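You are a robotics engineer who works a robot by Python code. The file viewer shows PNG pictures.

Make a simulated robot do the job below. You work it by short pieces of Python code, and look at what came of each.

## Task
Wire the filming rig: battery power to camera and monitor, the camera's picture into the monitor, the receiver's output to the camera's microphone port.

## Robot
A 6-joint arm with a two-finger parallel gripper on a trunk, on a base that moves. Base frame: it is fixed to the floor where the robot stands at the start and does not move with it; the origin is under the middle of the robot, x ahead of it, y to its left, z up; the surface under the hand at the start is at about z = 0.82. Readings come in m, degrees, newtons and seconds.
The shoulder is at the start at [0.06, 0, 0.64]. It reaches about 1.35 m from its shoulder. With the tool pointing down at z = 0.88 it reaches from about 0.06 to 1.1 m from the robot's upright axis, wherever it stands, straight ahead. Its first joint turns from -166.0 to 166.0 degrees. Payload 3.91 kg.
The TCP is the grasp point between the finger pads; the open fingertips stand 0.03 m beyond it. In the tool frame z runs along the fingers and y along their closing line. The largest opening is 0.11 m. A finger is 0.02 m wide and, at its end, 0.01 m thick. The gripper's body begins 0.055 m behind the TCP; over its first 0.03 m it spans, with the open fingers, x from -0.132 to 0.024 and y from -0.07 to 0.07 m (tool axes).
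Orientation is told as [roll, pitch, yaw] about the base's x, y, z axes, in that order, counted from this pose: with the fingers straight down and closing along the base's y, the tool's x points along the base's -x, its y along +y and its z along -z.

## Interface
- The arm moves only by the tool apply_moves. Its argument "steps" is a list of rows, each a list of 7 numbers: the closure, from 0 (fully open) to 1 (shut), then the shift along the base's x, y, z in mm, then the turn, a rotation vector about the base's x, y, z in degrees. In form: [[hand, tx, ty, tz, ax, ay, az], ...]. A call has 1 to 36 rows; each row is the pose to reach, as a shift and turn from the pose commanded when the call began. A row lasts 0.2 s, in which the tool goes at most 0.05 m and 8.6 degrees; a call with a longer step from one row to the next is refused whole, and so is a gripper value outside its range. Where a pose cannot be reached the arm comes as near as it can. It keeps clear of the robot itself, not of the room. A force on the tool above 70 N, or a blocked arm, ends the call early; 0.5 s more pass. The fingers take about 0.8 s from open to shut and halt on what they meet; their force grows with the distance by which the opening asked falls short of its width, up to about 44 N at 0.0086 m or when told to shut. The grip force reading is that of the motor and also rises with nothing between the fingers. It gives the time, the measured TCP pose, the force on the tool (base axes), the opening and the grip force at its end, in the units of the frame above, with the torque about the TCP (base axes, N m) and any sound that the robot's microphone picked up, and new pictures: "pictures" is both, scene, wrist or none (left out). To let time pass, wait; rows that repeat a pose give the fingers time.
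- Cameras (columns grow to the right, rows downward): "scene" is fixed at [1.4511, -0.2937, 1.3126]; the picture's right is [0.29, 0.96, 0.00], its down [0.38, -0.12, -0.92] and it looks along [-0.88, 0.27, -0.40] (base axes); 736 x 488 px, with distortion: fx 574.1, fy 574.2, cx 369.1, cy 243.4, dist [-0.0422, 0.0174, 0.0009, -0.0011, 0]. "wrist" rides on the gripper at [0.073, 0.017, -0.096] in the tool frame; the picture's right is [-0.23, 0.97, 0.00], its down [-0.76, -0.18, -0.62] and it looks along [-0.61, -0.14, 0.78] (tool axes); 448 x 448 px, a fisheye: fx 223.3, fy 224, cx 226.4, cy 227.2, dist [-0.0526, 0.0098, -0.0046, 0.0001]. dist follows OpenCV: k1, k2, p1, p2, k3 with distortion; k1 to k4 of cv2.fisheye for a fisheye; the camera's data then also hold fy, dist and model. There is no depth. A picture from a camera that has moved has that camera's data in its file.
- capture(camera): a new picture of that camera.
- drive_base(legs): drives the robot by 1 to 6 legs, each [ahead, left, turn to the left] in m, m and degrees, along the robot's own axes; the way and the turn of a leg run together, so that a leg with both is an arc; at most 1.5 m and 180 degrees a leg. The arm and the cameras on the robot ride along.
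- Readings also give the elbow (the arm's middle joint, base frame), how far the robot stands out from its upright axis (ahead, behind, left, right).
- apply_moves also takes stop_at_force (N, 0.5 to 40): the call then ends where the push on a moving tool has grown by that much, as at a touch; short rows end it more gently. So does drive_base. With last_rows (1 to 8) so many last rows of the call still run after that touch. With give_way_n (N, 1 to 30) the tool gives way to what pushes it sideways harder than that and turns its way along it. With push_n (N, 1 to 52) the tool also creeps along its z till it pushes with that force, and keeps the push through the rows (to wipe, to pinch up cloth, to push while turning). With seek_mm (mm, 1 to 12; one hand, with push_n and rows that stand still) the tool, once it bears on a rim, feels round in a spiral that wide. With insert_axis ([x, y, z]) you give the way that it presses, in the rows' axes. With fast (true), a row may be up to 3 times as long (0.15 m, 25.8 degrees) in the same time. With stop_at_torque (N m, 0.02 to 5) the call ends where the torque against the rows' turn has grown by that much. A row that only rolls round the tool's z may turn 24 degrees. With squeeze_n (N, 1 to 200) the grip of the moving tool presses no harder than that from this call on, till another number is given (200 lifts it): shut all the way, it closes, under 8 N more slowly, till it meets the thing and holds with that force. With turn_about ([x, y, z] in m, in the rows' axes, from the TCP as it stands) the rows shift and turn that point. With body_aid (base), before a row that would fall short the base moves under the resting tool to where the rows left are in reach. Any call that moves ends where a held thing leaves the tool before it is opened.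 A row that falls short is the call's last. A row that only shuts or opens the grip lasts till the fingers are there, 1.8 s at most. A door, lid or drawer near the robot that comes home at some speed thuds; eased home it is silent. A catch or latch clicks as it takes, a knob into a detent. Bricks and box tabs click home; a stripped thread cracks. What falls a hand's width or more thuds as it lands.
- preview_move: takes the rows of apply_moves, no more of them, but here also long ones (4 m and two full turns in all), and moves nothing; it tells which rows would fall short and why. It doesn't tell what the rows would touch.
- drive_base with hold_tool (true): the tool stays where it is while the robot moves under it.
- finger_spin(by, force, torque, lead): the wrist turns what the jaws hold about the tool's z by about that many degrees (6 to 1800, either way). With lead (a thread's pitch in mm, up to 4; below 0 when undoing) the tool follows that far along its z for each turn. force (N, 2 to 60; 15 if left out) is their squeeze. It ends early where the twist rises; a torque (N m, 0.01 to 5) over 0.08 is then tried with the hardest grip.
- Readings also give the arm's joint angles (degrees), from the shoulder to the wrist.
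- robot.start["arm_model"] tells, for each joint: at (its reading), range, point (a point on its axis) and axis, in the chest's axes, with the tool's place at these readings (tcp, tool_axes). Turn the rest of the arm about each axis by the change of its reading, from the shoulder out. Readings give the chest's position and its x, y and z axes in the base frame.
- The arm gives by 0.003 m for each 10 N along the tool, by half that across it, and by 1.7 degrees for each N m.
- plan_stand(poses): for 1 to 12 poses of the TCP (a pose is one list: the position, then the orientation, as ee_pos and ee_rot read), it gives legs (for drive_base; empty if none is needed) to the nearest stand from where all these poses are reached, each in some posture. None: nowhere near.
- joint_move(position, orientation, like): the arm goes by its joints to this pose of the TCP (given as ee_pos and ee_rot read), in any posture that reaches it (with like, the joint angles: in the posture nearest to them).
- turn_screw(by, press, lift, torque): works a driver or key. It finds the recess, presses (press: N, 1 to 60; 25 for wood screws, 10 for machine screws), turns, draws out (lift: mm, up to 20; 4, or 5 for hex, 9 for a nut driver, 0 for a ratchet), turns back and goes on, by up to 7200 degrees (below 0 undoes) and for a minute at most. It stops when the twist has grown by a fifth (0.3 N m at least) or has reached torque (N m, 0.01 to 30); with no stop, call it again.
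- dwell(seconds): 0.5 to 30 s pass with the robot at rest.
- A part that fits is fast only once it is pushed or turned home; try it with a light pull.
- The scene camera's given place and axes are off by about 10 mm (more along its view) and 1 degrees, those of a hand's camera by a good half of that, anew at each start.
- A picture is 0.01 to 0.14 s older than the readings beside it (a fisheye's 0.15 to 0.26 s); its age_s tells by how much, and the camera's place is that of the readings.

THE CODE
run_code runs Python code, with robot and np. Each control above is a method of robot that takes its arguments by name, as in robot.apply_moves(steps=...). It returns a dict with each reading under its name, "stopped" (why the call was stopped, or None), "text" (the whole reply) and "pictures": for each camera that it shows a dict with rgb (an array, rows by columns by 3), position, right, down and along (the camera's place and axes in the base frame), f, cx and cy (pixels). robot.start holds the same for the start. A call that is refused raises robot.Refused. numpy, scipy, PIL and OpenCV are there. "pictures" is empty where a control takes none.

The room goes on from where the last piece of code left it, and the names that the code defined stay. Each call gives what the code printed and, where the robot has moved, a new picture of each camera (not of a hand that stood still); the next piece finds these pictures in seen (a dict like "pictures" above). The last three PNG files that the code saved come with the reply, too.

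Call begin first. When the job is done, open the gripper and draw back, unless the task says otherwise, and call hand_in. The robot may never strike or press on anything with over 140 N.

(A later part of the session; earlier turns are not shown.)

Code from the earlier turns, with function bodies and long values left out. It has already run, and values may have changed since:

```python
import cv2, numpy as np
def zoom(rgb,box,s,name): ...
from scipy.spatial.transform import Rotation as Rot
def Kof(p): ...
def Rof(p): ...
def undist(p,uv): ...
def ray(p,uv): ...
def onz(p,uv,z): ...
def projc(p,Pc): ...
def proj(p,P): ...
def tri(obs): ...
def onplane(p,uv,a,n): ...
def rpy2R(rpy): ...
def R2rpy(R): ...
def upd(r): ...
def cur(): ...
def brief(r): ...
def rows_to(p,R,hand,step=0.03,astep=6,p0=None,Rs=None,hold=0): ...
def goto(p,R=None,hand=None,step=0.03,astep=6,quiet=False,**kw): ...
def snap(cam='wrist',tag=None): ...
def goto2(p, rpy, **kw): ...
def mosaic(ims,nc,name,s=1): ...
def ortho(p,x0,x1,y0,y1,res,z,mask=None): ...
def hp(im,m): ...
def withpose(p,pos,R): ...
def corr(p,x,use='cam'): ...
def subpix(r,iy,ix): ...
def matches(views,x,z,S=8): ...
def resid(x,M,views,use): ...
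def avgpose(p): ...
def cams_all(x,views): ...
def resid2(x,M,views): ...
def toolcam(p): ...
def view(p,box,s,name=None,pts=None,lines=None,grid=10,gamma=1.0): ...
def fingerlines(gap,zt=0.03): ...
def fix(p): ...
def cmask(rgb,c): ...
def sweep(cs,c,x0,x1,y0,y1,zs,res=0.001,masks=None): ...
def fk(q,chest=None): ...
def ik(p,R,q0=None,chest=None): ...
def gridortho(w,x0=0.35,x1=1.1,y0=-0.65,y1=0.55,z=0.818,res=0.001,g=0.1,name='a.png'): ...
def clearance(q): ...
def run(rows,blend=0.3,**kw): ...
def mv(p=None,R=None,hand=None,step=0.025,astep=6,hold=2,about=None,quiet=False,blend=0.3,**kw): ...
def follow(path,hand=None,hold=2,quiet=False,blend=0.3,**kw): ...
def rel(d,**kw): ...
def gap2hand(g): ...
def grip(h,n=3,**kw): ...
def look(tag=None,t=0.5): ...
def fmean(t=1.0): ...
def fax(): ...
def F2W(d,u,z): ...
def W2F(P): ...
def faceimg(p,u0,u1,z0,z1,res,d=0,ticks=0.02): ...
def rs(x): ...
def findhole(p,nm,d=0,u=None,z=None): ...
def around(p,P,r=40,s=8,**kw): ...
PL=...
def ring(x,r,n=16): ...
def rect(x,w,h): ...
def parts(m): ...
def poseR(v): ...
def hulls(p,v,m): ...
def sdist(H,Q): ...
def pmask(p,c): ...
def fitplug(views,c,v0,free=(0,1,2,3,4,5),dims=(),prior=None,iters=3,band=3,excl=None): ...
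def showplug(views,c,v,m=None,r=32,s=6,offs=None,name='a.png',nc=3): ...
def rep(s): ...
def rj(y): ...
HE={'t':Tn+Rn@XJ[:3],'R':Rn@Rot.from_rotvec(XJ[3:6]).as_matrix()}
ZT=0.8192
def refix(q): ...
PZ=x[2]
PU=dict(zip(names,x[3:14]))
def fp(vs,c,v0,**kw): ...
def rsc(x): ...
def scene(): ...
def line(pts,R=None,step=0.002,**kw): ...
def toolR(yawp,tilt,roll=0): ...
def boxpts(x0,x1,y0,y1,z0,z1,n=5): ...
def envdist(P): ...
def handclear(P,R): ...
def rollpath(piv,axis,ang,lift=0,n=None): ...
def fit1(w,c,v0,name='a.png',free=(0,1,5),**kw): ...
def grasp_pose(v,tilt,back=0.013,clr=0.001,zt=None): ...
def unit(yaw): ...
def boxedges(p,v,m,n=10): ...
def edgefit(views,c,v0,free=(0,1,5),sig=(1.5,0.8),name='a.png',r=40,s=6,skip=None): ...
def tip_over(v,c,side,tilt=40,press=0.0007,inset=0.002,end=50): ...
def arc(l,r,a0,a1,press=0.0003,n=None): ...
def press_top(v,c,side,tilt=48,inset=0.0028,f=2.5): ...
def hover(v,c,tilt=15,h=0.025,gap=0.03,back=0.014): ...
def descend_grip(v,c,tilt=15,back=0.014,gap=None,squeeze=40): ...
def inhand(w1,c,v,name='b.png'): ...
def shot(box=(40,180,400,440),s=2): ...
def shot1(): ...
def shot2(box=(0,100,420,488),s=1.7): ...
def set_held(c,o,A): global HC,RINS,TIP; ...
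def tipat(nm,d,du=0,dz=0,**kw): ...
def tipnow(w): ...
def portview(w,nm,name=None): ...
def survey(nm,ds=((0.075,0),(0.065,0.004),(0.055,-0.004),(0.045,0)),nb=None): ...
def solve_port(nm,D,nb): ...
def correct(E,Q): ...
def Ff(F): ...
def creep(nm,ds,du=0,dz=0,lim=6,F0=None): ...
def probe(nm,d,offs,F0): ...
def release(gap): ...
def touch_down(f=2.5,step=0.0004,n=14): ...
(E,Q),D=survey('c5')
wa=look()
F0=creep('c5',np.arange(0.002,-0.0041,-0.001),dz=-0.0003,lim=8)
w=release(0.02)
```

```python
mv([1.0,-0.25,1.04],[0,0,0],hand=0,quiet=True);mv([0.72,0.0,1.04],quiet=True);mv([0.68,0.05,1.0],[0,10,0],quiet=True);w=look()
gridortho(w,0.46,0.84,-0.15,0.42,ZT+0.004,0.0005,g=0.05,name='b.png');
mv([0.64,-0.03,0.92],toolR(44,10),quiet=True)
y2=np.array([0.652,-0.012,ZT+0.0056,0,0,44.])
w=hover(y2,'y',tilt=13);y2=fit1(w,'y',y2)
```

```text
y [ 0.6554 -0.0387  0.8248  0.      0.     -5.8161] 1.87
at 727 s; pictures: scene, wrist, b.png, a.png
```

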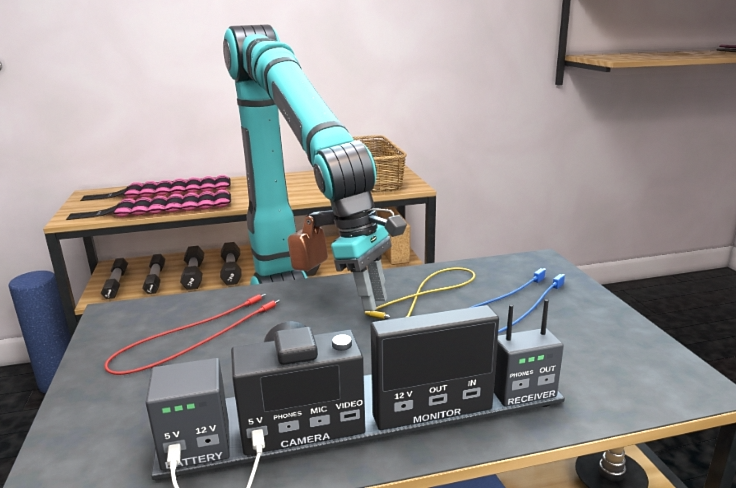

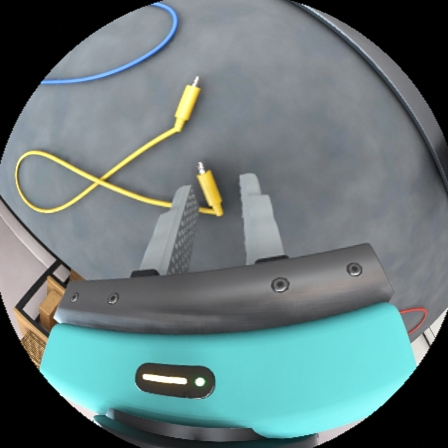

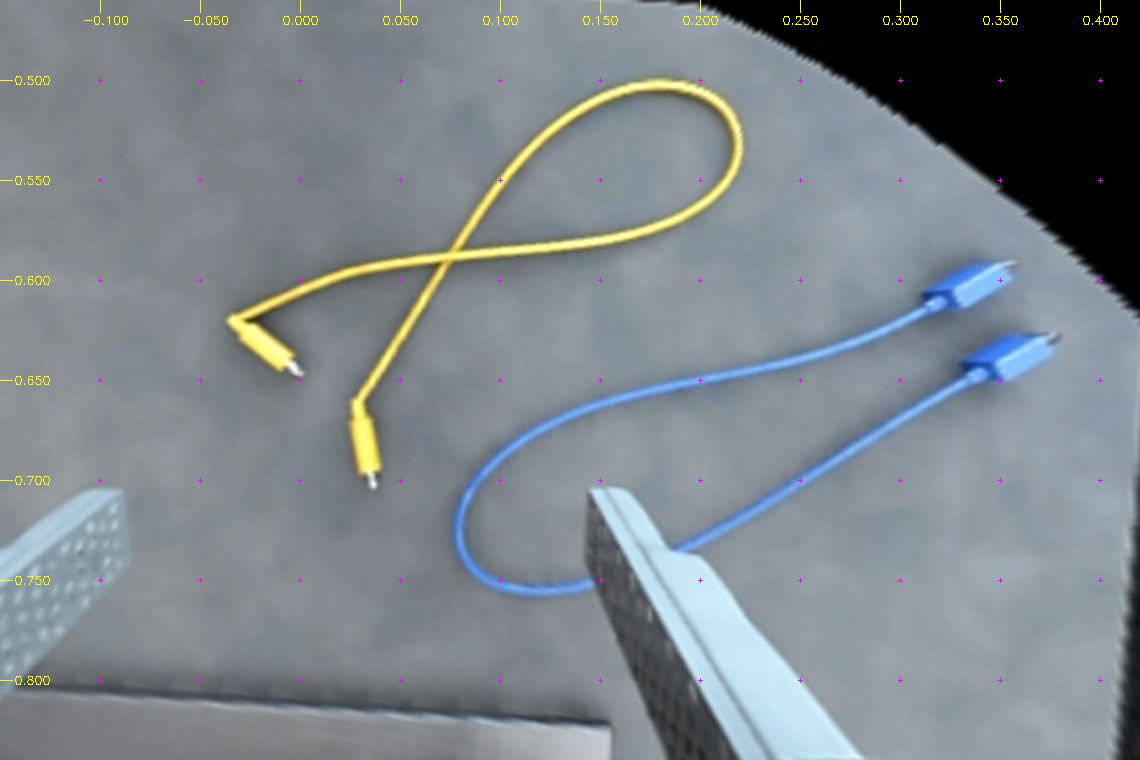

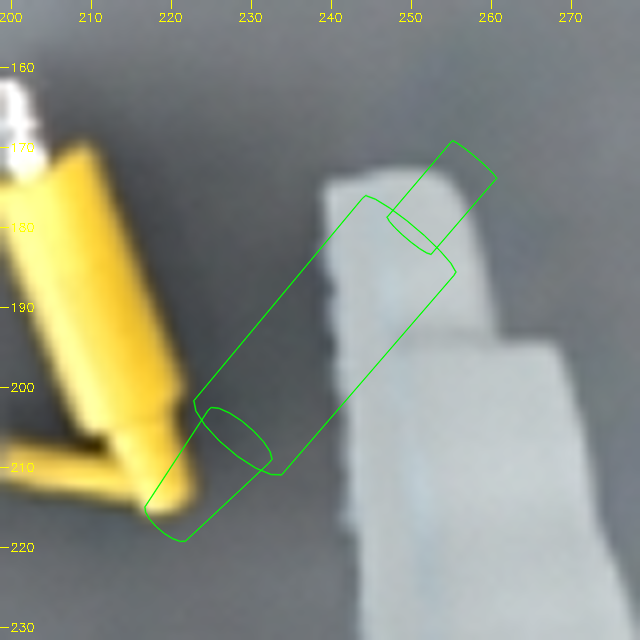

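```python
def initplug(w,c,front,rear,roll=0,z=None):
    z=z or ZT+(PL[c]['W'] if roll else PL[c]['H'])/2;X=onz(w,[front,rear],z)
    return np.array([X[0,0],X[0,1],z,roll,0,np.degrees(np.arctan2(*(X[0]-X[1])[1::-1]))])
PL['y'].update(W=0.0112,H=0.0112,rl=0.010)
y2=fit1(w,'y',initplug(w,'y',(203.5,172.5),(215.5,203)),name=None)
w=hover(y2,'y',tilt=13,back=0.013);y2=fit1(w,'y',y2,name='b.png')
w0,w1=descend_grip(y2,'y',tilt=13,back=0.0135,gap=0.0175)
HO,HA=inhand(w1,'y',y2,name='c.png')
rel([0,0,0.02],step=0.006,blend=0);w2=look()
mosaic([view(p,(170,135,260,225),6) for p in(w0,w1,w2)],3,'a.png')
```

```text
y [ 0.642  -0.0059  0.8248  0.      0.     51.165 ] 0.67
y [ 0.6416 -0.0058  0.8248  0.      0.     51.1983] 0.66
touch after 1 [-0.3 -2.   3.3] cmd above nominal 0.0027000000000000357
t 737.6 pos [0.6294, -0.0209, 0.8518] rot [0.0, 12.9, -128.8] F [0.2, 0.6, 0.2] gap 0.0098 44.1 q [-11.2, -9.7, 0.0, 123.6, 10.7, 57.0, 131.0]  
front centre in tool [ 0.0114 -0.021   0.0303] axis [0.9746 0.0002 0.2241] 0.6300101635057551
t 739.4 pos [0.6287, -0.0229, 0.873] rot [-0.1, 12.9, -128.8] F [0.2, 0.2, 0.1] gap 0.0098 44.1 q [-11.0, -10.4, 0.0, 121.9, 10.5, 59.4, 131.4]
at 740 s; pictures: scene, wrist, b.png, c.png, a.png
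```

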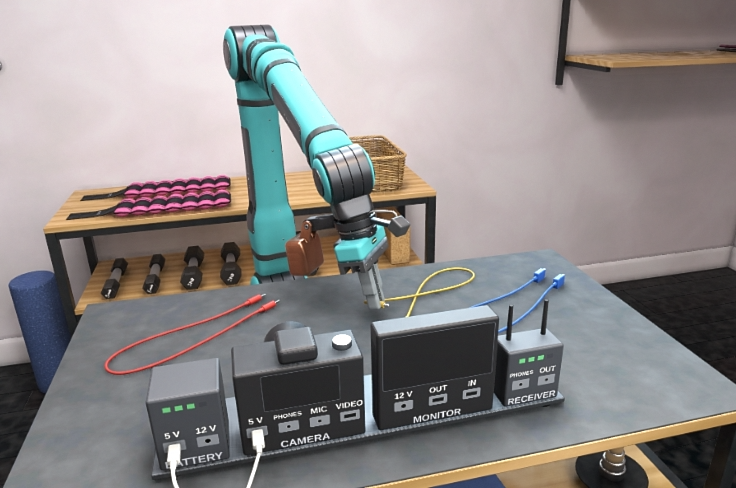

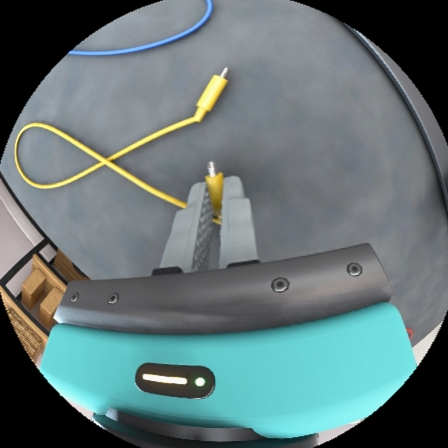

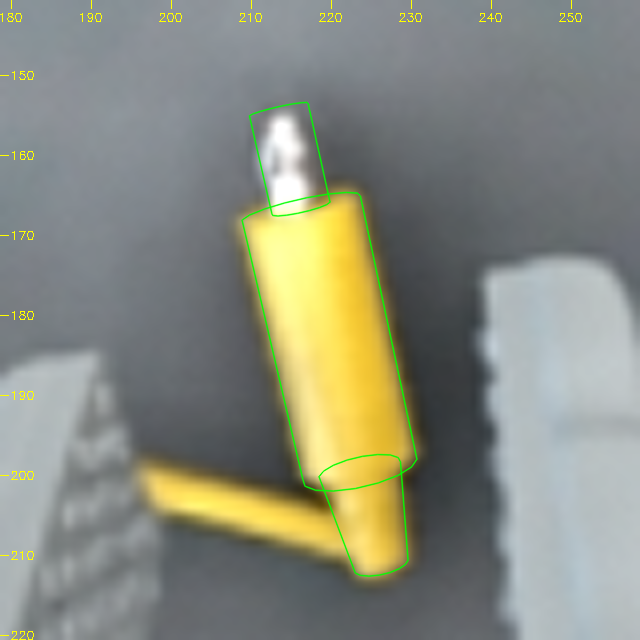

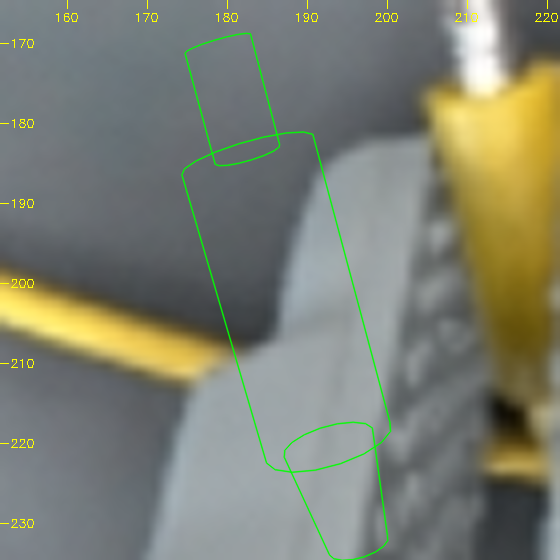

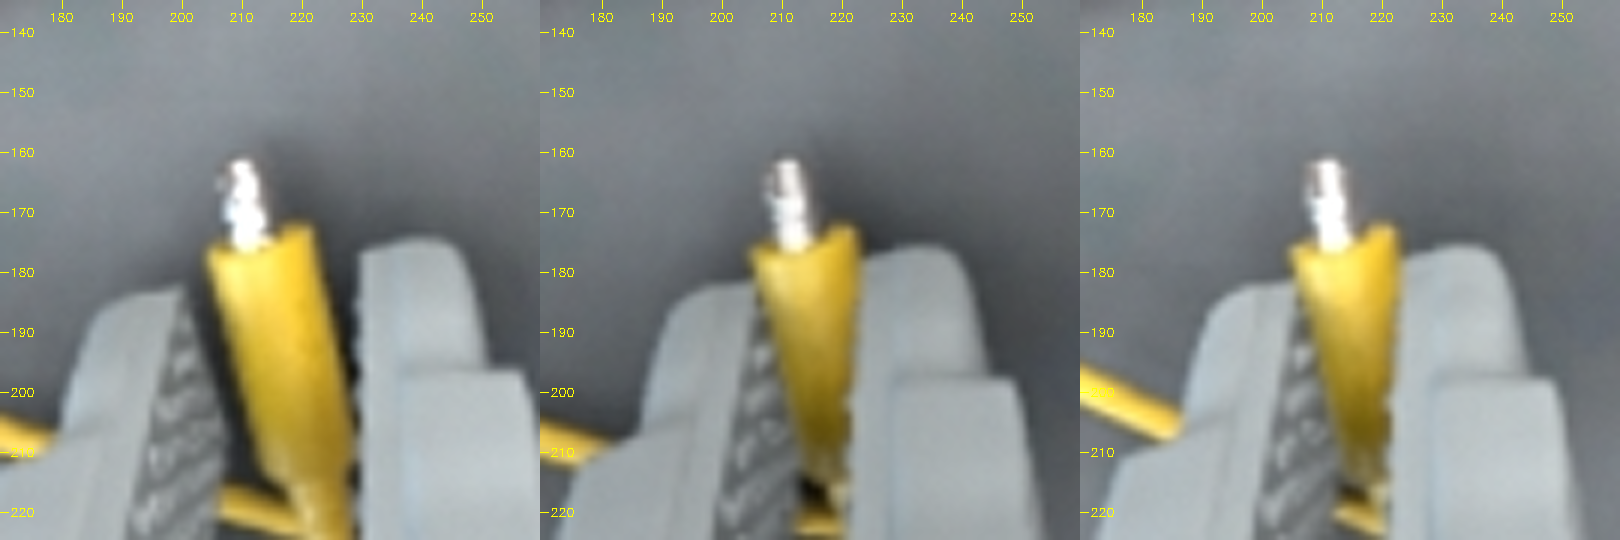

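```python
PL['y'].update(W=0.0106,H=0.0106,L=0.025)
vv=[0.675,-0.075,ZT+0.0053,0,0,22];P,R=grasp_pose(vv,13,back=0.0135,clr=0.0027)
mv(P+[0,0,0.015],R,step=0.008,quiet=True);mv(P+[0,0,0.0005],R,step=0.003,blend=0,quiet=True)
grip(gap2hand(0.018),n=4)
y2=np.array(vv,float);w=hover(y2,'y',tilt=13);y2=fit1(w,'y',y2)
```

```text
t 745.3 pos [0.6556, -0.0831, 0.8533] rot [0.0, 12.6, -158.3] F [-0.1, 0.4, 0.2] gap 0.0181 0.0 q [-6.0, -8.7, 0.0, 122.5, 5.2, 54.3, 157.9]  
y [ 0.6744 -0.0728  0.8245  0.      0.     20.2359] 0.4
at 747 s; pictures: scene, wrist, a.png
```

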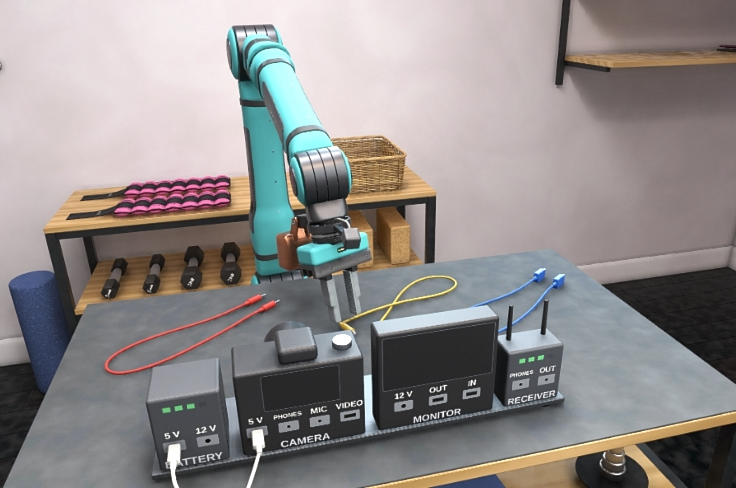

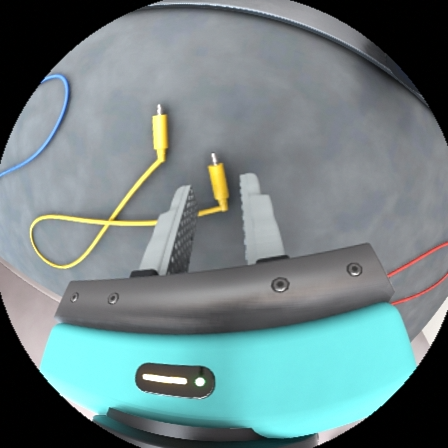

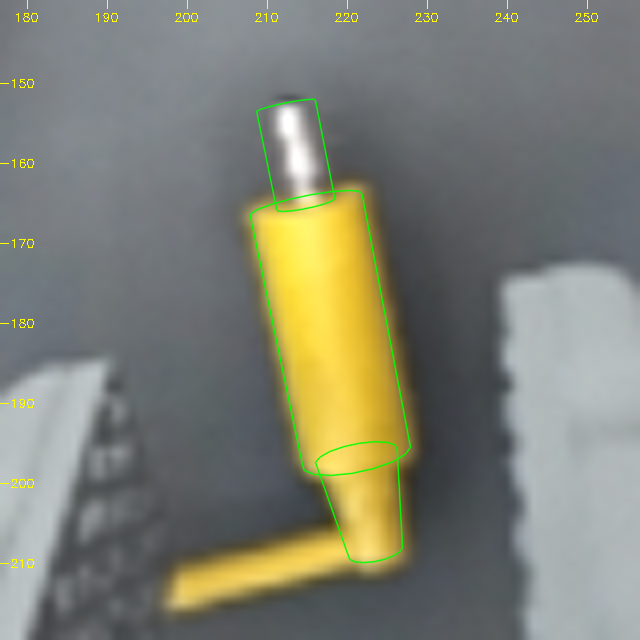

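```python
def inhand2(w0,w1,c,v,name='c.png'):
    m=PL[c];P,R=w1['tcp'];yaw=np.degrees(np.arctan2(R[1,0],R[0,0]))
    vv=np.array(v,float);vv[2]=ZT+m['H']/2;vv[5]=yaw
    o=R.T@(vv[:3]-P);vv[:3]-=R[:,1]*o[1]
    ex=lambda k,p,Q:Q[:,1]>182-0.18*(Q[:,0]-214)
    v2_,_,e,_=fitplug([w1],c,vv,free=(0,1),excl=ex,prior=lambda a,mm:(a[:2]-vv[:2])/0.0005,iters=2,band=2.5)
    o0=R.T@(vv[:3]-P);o=R.T@(v2_[:3]-P);A=R.T@poseR(v2_);print('front centre: before',o0,'fit',o,'axis',A[:,0],round(e,2))
    showplug([w1],c,v2_,name=name,r=35,s=8);return o,A
w0,w1=descend_grip(y2,'y',tilt=13,back=0.0145,gap=0.018)
HO,HA=inhand2(w0,w1,'y',y2)
rel([0,0,0.02],step=0.006,blend=0);w2=look()
mosaic([view(p,(170,135,260,225),6) for p in(w0,w1,w2)],3,'a.png')
```

```text
touch after 1 [-0.1 -2.4  2. ] cmd above nominal 0.0023060606060606448
t 755.6 pos [0.6562, -0.0809, 0.8517] rot [0.0, 12.9, -159.6] F [0.2, -0.9, 3.6] gap 0.0095 44.1 q [-6.1, -8.8, 0.0, 122.8, 4.9, 53.7, 159.5]  
front centre: before [ 0.0138 -0.      0.0303] fit [0.0178 0.0008 0.0312] axis [0.9746 0.0001 0.2238] 1.71
t 757.4 pos [0.6549, -0.0807, 0.8715] rot [0.0, 13.0, -159.7] F [0.4, 0.8, -0.3] gap 0.0095 44.0 q [-6.1, -9.6, 0.0, 121.3, 4.8, 56.0, 159.7]
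at 758 s; pictures: scene, wrist, c.png, a.png
```

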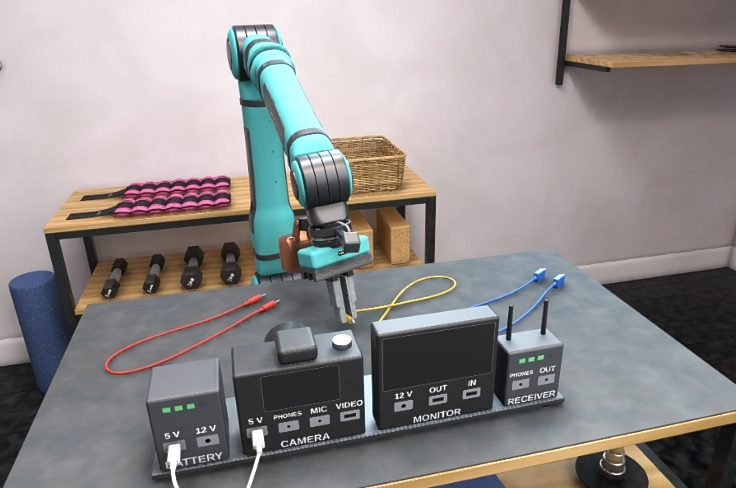

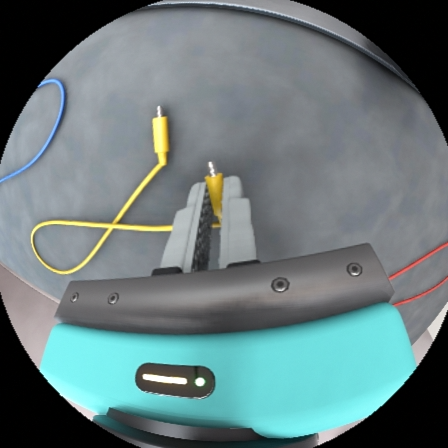

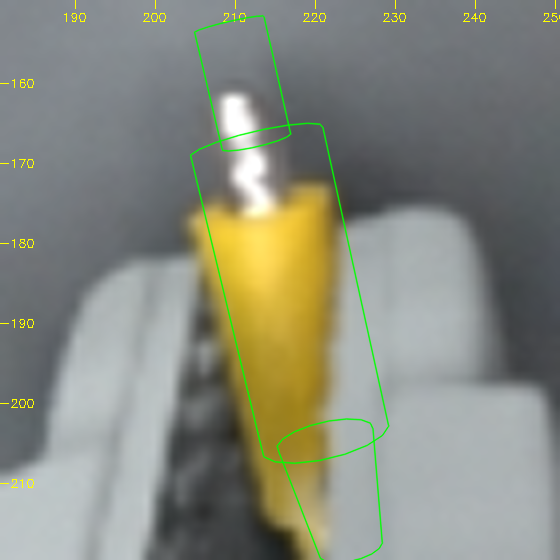

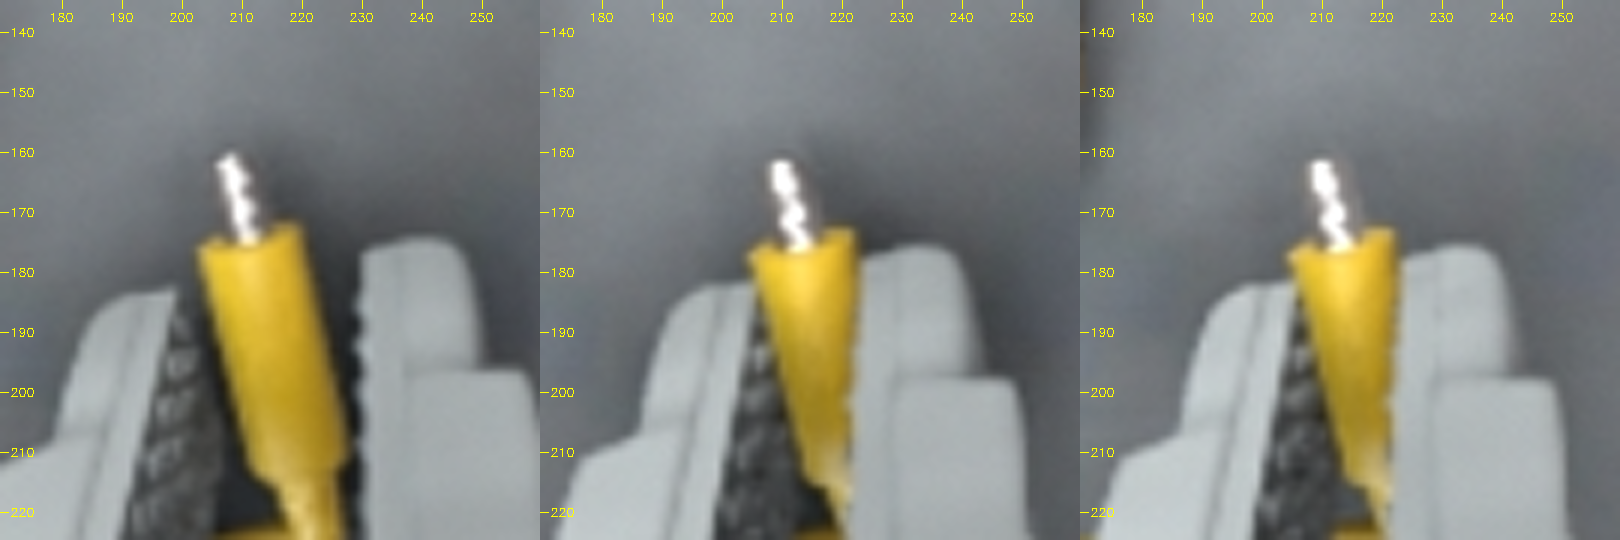

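```python
PL['y'].update(W=0.0102,H=0.0102,L=0.025)
def inhand3(ws,w1,c,front,tip,name='c.png'):
    """ws: pictures taken at the grasp pose (to average the TCP height)"""
    m=PL[c];P=np.mean([w['tcp'][0] for w in ws],0);R=Rot.from_matrix([w['tcp'][1] for w in ws]).mean().as_matrix()
    q=withpose(w1,P+R@HE['t'],R@HE['R']);z=ZT+m['H']/2
    X=onz(q,[front,tip],z);o=(X-P)@R;yaw=np.degrees(np.arctan2(R[1,0],R[0,0]));v=np.r_[X[0],0,0,yaw];A=R.T@poseR(v)
    print('front',o[0],'tip',o[1],'pin len',np.linalg.norm(X[1]-X[0]),'axis',A[:,0],'tcp z',[round(w['tcp'][0][2],4) for w in ws])
    showplug([q],c,v,name=name,r=35,s=8);return o[0],A
HO,HA=inhand3([w0,w1],w1,'y',(213.0,174.5),(210.3,160.5))
```

```text
front [ 0.0132 -0.      0.0304] tip [0.0221 0.0003 0.0324] pin len 0.00912424775507465 axis [0.9745 0.0001 0.2245] tcp z [np.float64(0.851), np.float64(0.8509)]
at 758 s; pictures: c.png
```

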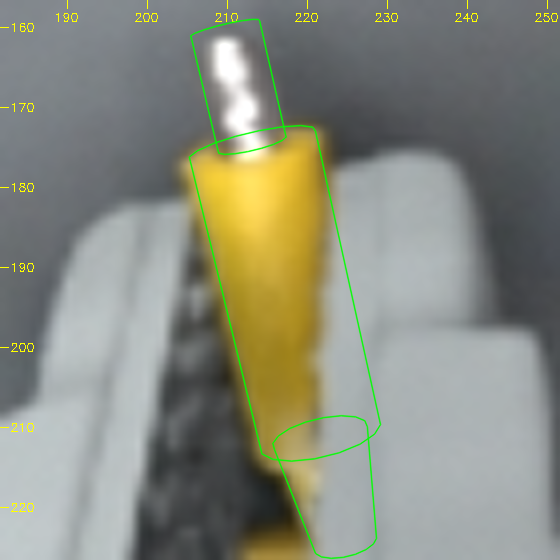

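```python
set_held('y',HO,HA);ims=[];BOX=(200,120,620,488)
mv([0.66,-0.06,1.0],toolR(25,5),step=0.015,quiet=True)
mv([0.74,-0.10,1.10],toolR(25,0),step=0.015,quiet=True);ims.append(shot2(BOX))
mv([0.90,-0.115,1.07],toolR(25,0),step=0.015,quiet=True);ims.append(shot2(BOX))
mv([1.02,-0.12,1.02],toolR(60,0),step=0.015,quiet=True);ims.append(shot2(BOX))
mv([1.02,-0.09,0.97],toolR(176.2,8),step=0.015);ims.append(shot2(BOX))
mosaic(ims,2,'a.png')
```

```text
TIP [0.0224 0.     0.0325] tilt 12.97265619295791
t 774.7 pos [1.02, -0.0899, 0.9694] rot [0.1, 8.3, -3.8] F [0.8, -0.1, 0.2] gap 0.0095 44.2 q [-5.3, 32.8, 0.0, 55.3, 0.9, 99.8, 5.4]
at 775 s; pictures: scene, wrist, a.png
```

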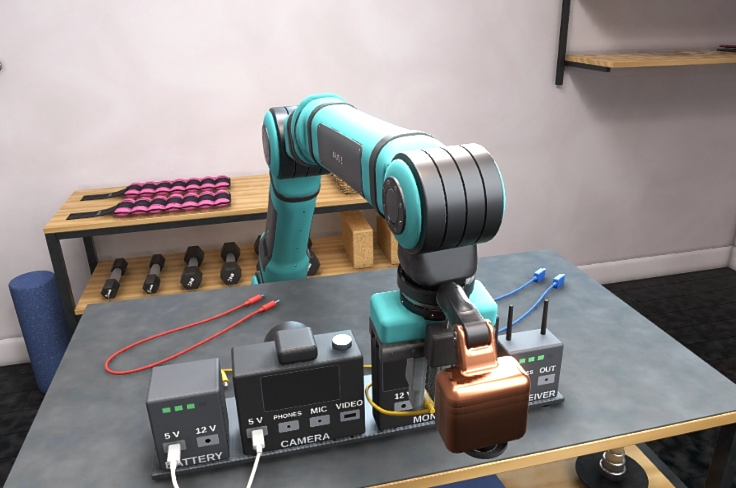

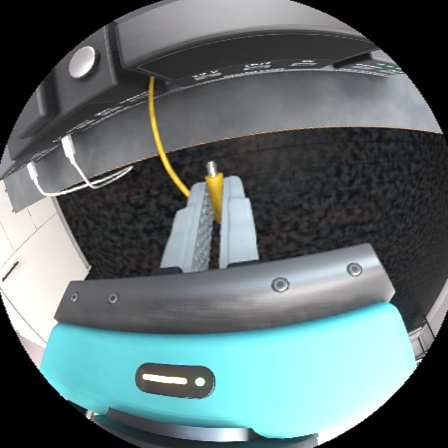

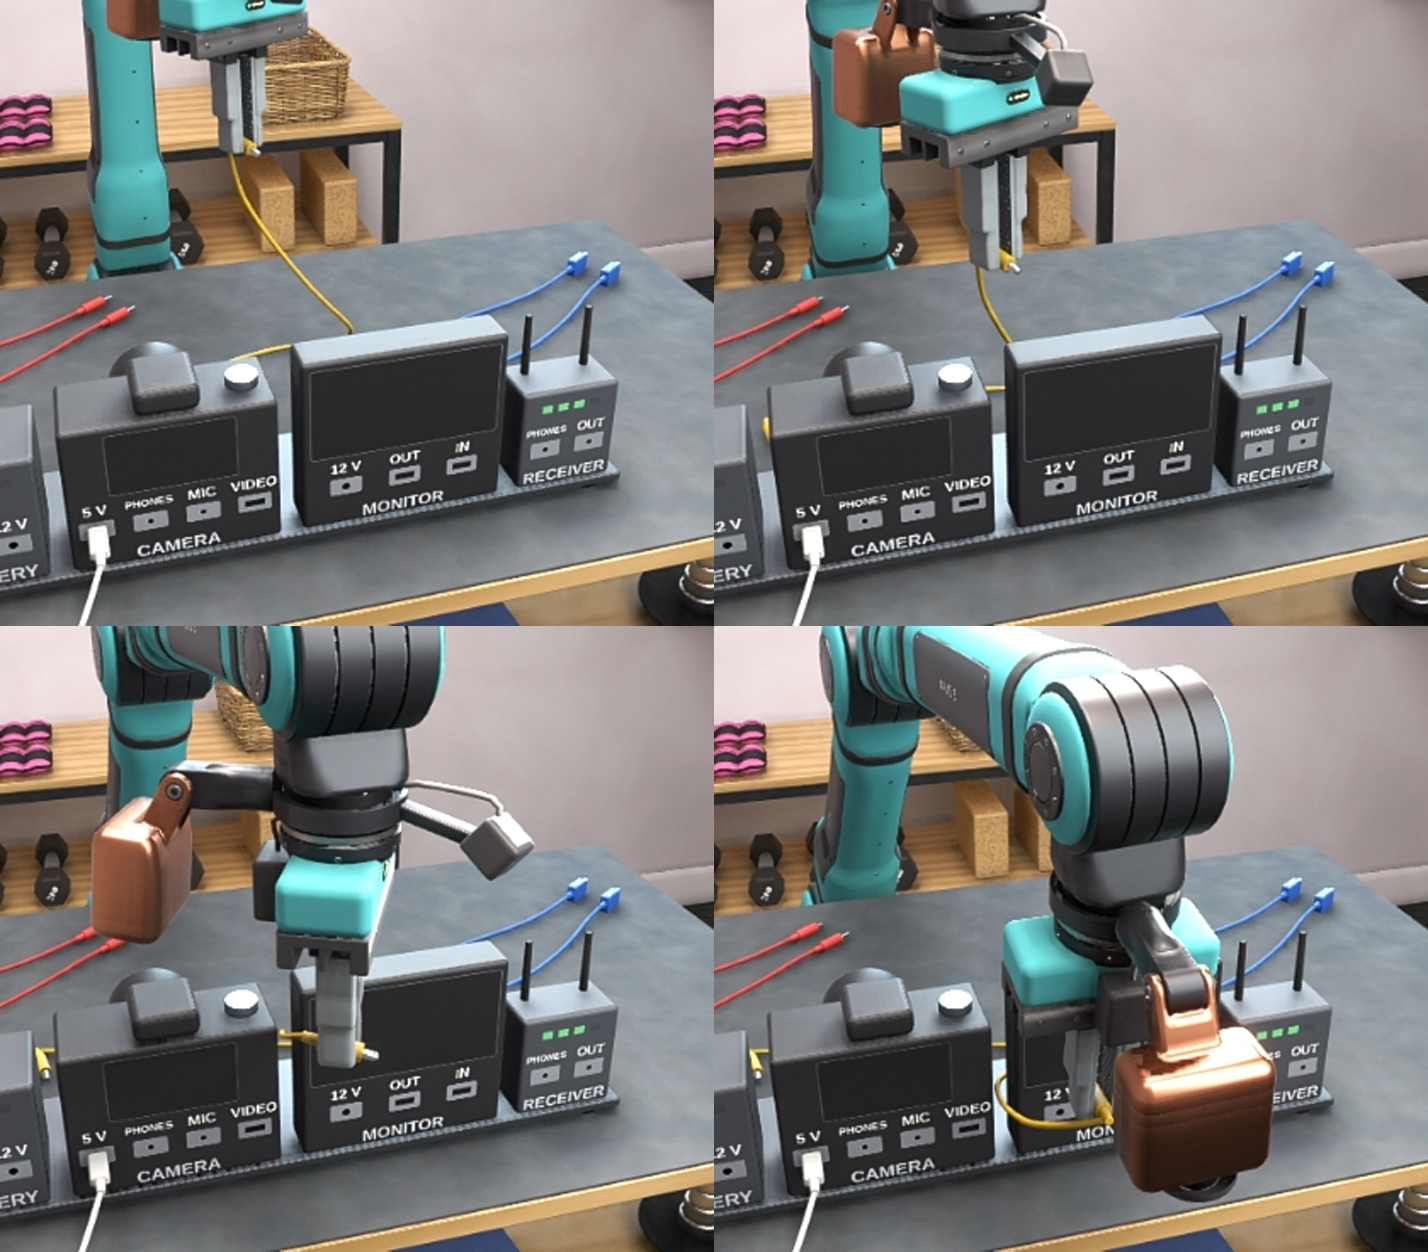

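```python
def approach(nm,dz=-0.0003,lim=8,dmin=-0.006):
    tipat(nm,0.08,0,0.03,step=0.012,quiet=True);tipat(nm,0.078,step=0.008,blend=0.4,quiet=True)
    (E,Q),D=survey(nm);correct(E,Q);print('clear',handclear(F2W(-PL[HC]['l'],PU[nm],PZ)-RINS@TIP,RINS))
    tipat(nm,0.018,step=0.006,blend=0,quiet=True);wa=look()
    mosaic([view(p,(110,40,310,240),3.5) for p in(D[-1][0],wa)],2,'a.png')
    r=tipat(nm,0.003,step=0.002,blend=0,quiet=True,stop_at_force=6)
    if r['stopped']: return None
    return creep(nm,np.arange(0.002,dmin-1e-4,-0.001),dz=dz,lim=lim)
F0=approach('m12')
```

```text
kin: true-cmd [-0.07 -0.45 -1.34] sd [0.32 0.16 0.34] rot [ 0.11  0.07 -0.07]
vision 12 tip true-cmd (d,u,z) mm [-0.68 -0.36 -1.01] sd [0.14 0.19 0.25] res 4.1
prior 12 tip true-cmd (d,u,z) mm [-0.66 -0.36 -1.04] sd [0.15 0.18 0.24] res 4.0
clear 0.007634943791147016
cmd d 2.0 | meas d 4.3 du -0.2 dz -0.6 | F [0.7 1.5 0.3] [-0.01  0.01  0.01] []
cmd d 1.0 | meas d 1.3 du -0.5 dz 0.1 | F [-0.   0.5  0.5] [0.   0.01 0.03] []
cmd d 0.0 | meas d 0.8 du 1.1 dz -1.0 | F [1.3 1.2 0. ] [ 0.01 -0.03  0.01] []
cmd d -1.0 | meas d 0.5 du -0.5 dz -0.9 | F [ 1.1 -1.4 -1. ] [-0.08 -0.02  0.07] []
cmd d -2.0 | meas d -1.8 du -0.5 dz -1.1 | F [3.  0.3 1.8] [ 0.01 -0.01  0.02] []
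cmd d -3.0 | meas d -2.2 du -0.4 dz -1.0 | F [ 2.8 -1.2 -0.2] [-0.05 -0.06  0.06] []
cmd d -4.0 | meas d -2.6 du 0.2 dz -0.4 | F [ 3.7  0.8 -0.2] [-0.02 -0.13  0.  ] []
cmd d -5.0 | meas d -2.8 du -1.1 dz 0.3 | F [ 6.2  0.9 -1.2] [ 0.01 -0.17  0.  ] []
cmd d -6.0 | meas d -3.8 du -1.2 dz -0.3 | F [ 6.  -2.6 -1.2] [-0.11 -0.2   0.09] []
at 803 s; pictures: scene, wrist, a.png
```

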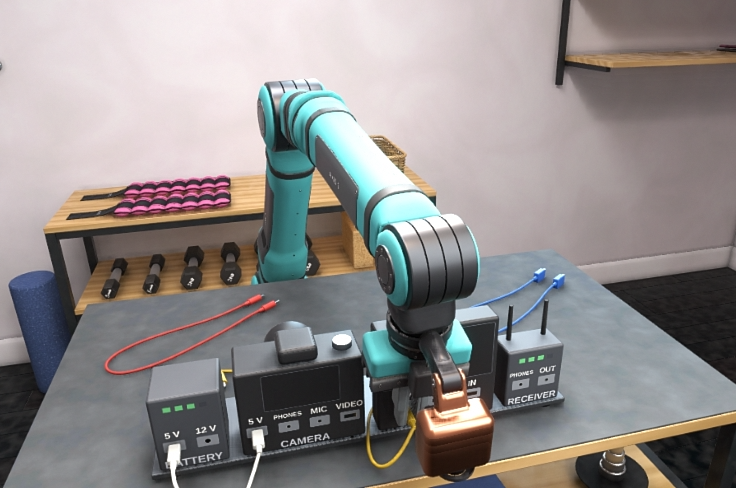

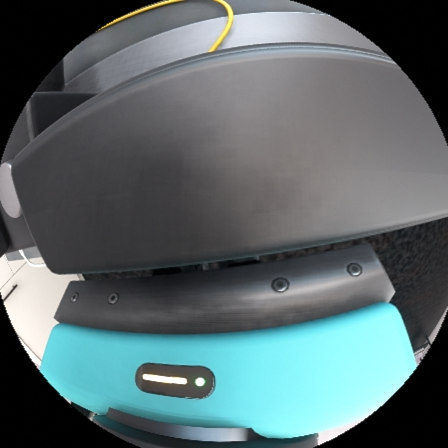

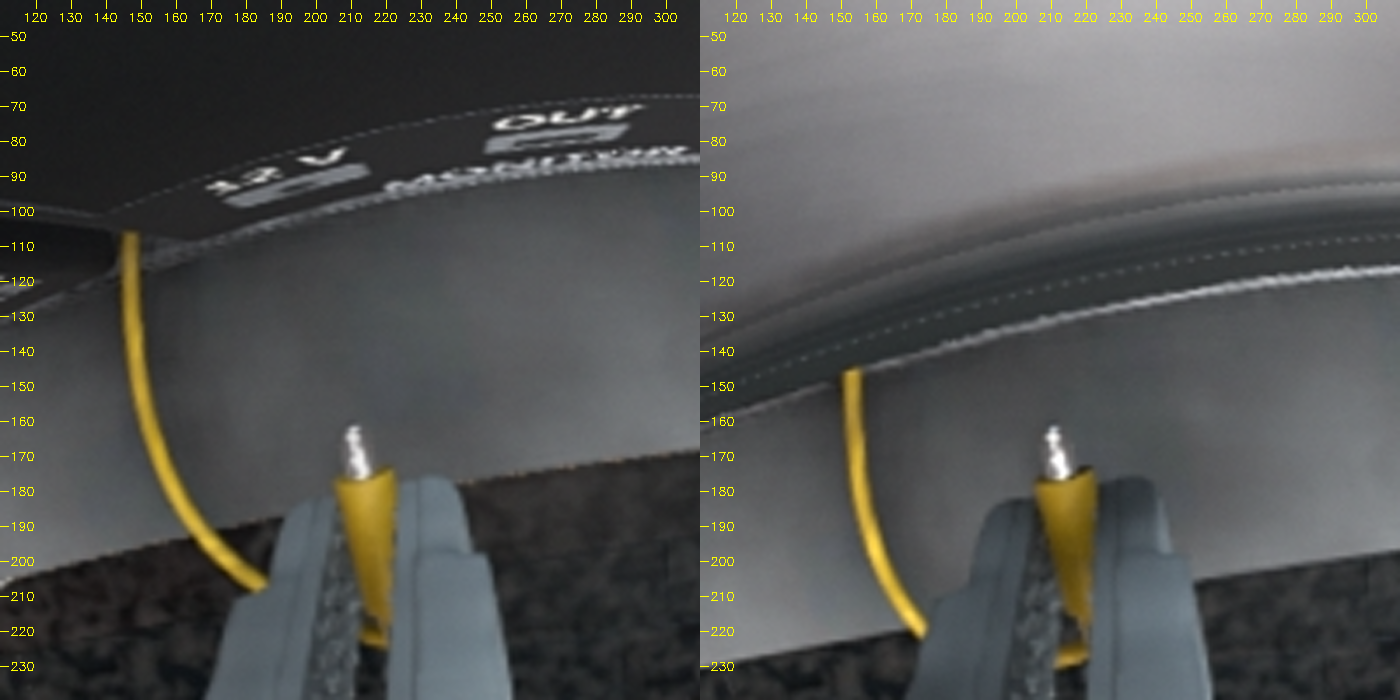

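```python
creep('m12',np.arange(-0.007,-0.0161,-0.001),dz=-0.0005,lim=16,F0=F0);
```

```text
cmd d -7.0 | meas d -4.7 du 0.5 dz -0.5 | F [ 7.2 -3.3  0.2] [-0.11 -0.18  0.12] []
cmd d -8.0 | meas d -4.8 du -0.5 dz 1.1 | F [ 9.5  0.3 -2. ] [-0.06 -0.32  0.04] []
cmd d -9.0 | meas d -5.2 du -0.4 dz 1.1 | F [11.8  0.1 -0.1] [-0.03 -0.33  0.05] []
cmd d -10.0 | meas d -6.1 du -0.3 dz -0.5 | F [12.1  0.8  0.3] [-0.02 -0.29 -0.01] []
cmd d -11.0 | meas d -8.5 du -0.2 dz 0.1 | F [ 9.  -0.5  0.5] [-0.02 -0.23  0.  ] []
cmd d -12.0 | meas d -9.1 du -0.2 dz -1.1 | F [9.2 0.8 0.4] [-0.03 -0.24 -0.02] ['heard: snap']
cmd d -13.0 | meas d -8.9 du -0.8 dz -0.9 | F [15.7 -0.6 -2.1] [-0.07 -0.47 -0.02] []
cmd d -14.0 | meas d -8.9 du -0.8 dz -0.9 | F [18.7 -1.8 -0.6] [-0.05 -0.48  0.03] []
at 813 s; pictures: scene, wrist
```

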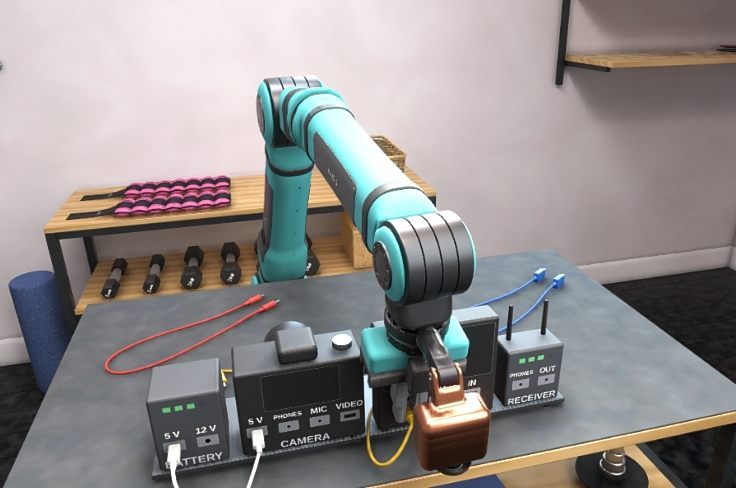

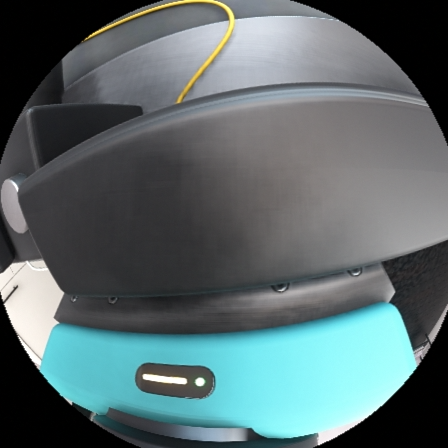

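```python
creep('m12',[-0.011,-0.0092,-0.0082],dz=-0.0005,lim=30,F0=F0);creep('m12',[-0.0092],dz=-0.0005,F0=F0)
w=release(0.018)
view(w,(110,20,310,220),4,'a.png')
mv([1.0,-0.10,1.05],[0,0,0],hand=0,quiet=True);mv([0.78,-0.18,1.05],[0,5,0],quiet=True);w=look()
gridortho(w,0.55,0.95,-0.42,0.1,ZT+0.005,0.0005,g=0.05,name='b.png');
```

```text
cmd d -11.0 | meas d -8.9 du -0.8 dz -0.8 | F [ 2.7 -1.9 -0.9] [-0.08 -0.18  0.03] []
cmd d -9.2 | meas d -8.8 du -0.8 dz -0.8 | F [-3.3 -1.1 -1.2] [-0.03  0.    0.06] []
cmd d -8.2 | meas d -10.4 du -0.4 dz -0.4 | F [-9.1 -3.2 -1.3] [-0.1   0.17  0.06] []
cmd d -9.2 | meas d -10.4 du -0.3 dz -0.6 | F [-4.9 -3.1 -0.6] [-0.11  0.1   0.12] []
t 820.6 pos [0.9452, -0.0801, 0.8913] rot [-0.5, 13.2, -3.5] F [-1.1, -0.3, 0.1] gap 0.0186 0.1 q [-6.1, 26.3, 0.0, 74.2, 0.9, 92.4, 5.7]
at 829 s; pictures: scene, wrist, a.png, b.png
```

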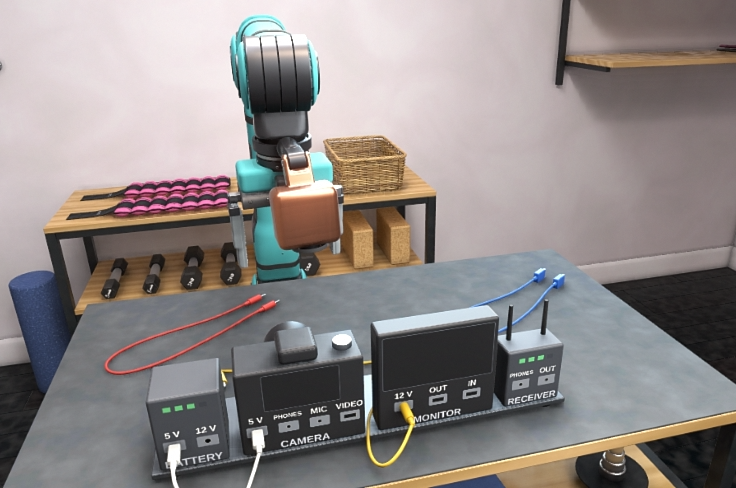

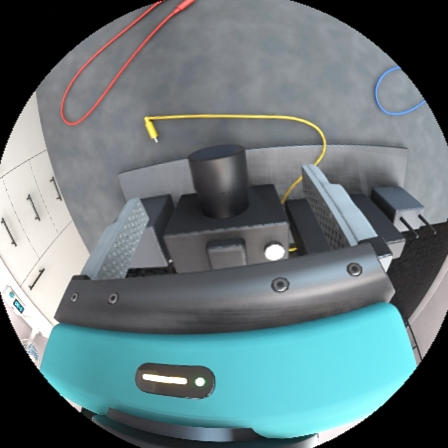

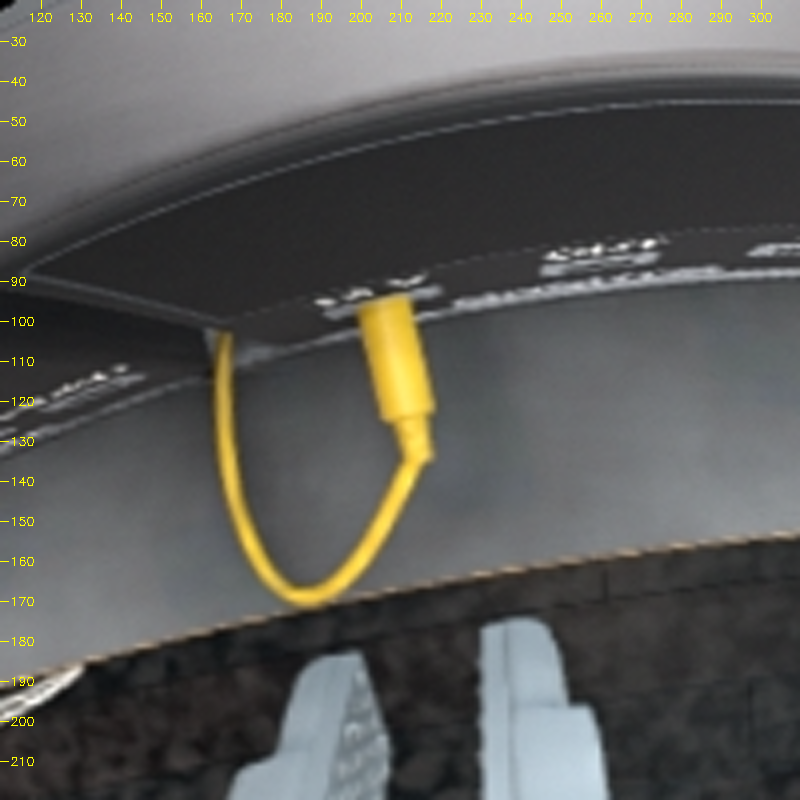

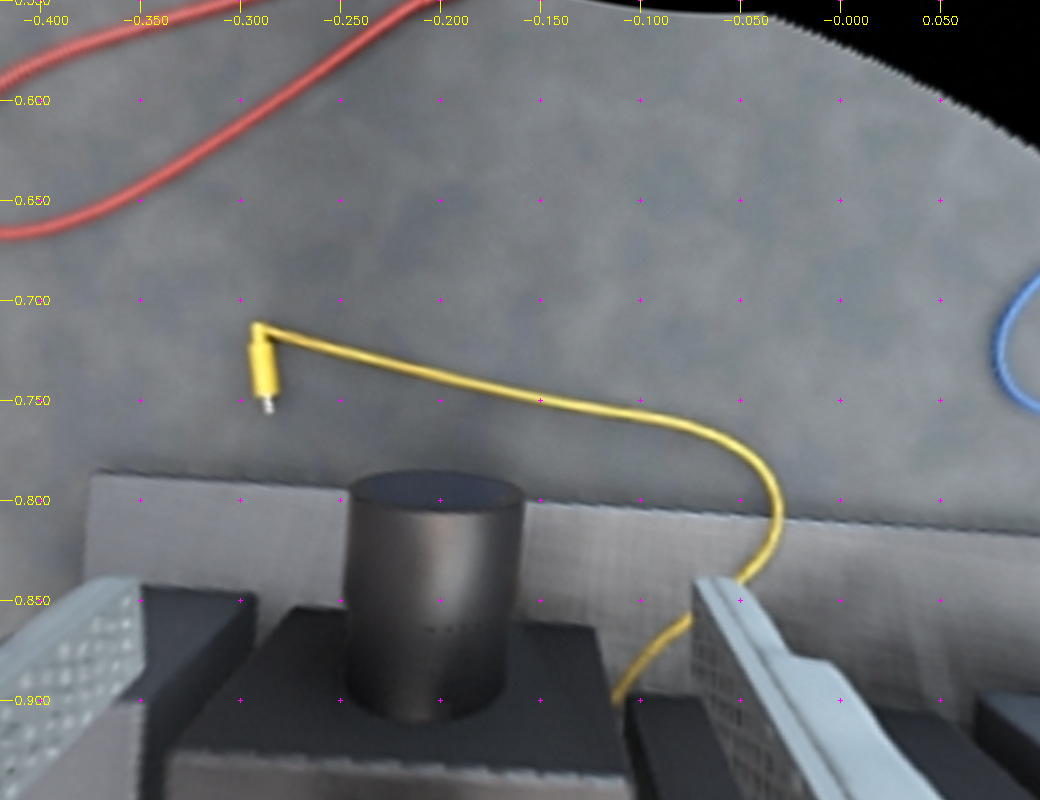

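```python
y1=np.array([0.748,-0.287,ZT+0.0051,0,0,5.]);P,R=grasp_pose(y1,13);print(handclear(P,R),ik(P,R,[10,0,0,110,0,60,150]))
mv([0.72,-0.27,1.0],[0,0,-90],quiet=True);mv([0.72,-0.29,0.96],toolR(5,13),quiet=True)
w=hover(y1,'y',tilt=13);y1=fit1(w,'y',y1)
```

```text
0.04802049461248235 (array([ 14.2139,   0.6412,   0.    , 113.4136,   6.2709,  54.0548, 153.8296]), np.float64(2.066148466060227e-13))
y [ 0.7459 -0.2869  0.8243  0.      0.      6.739 ] 0.56
at 839 s; pictures: scene, wrist, a.png
```

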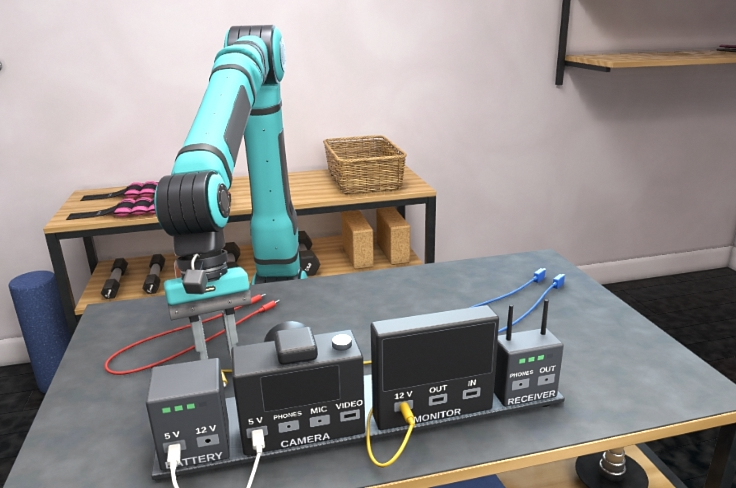

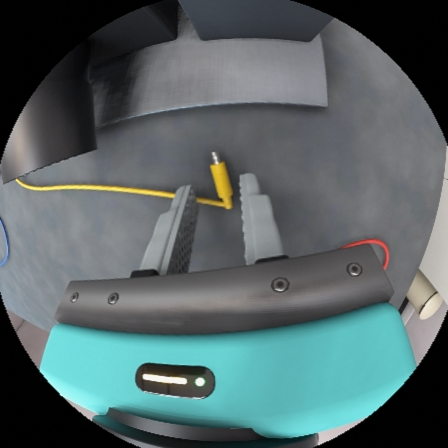

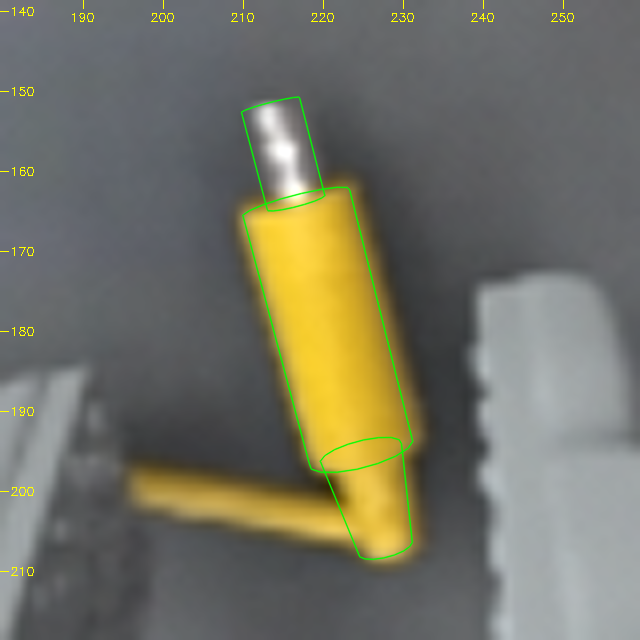

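```python
w0,w1=descend_grip(y1,'y',tilt=13,back=0.0125,gap=0.017)
rel([0,0,0.02],step=0.006,blend=0);w2=look()
mosaic([view(p,(180,145,250,215),8) for p in(w0,w1,w2)],3,'a.png')
```

```text
touch after 3 [ 0.5 -2.3  2.3] cmd above nominal 0.0013969696969698964
t 850.4 pos [0.7273, -0.2894, 0.8509] rot [0.0, 13.1, -173.1] F [0.1, -0.3, 1.0] gap 0.0095 44.4 q [14.4, 0.4, 0.0, 113.5, 6.9, 54.2, 151.4]  
t 852.2 pos [0.7306, -0.2902, 0.8707] rot [0.0, 13.0, -173.1] F [-0.2, -0.6, -0.1] gap 0.0095 44.1 q [14.4, -0.1, 0.0, 111.8, 6.7, 56.4, 151.8]
at 853 s; pictures: scene, wrist, a.png
```

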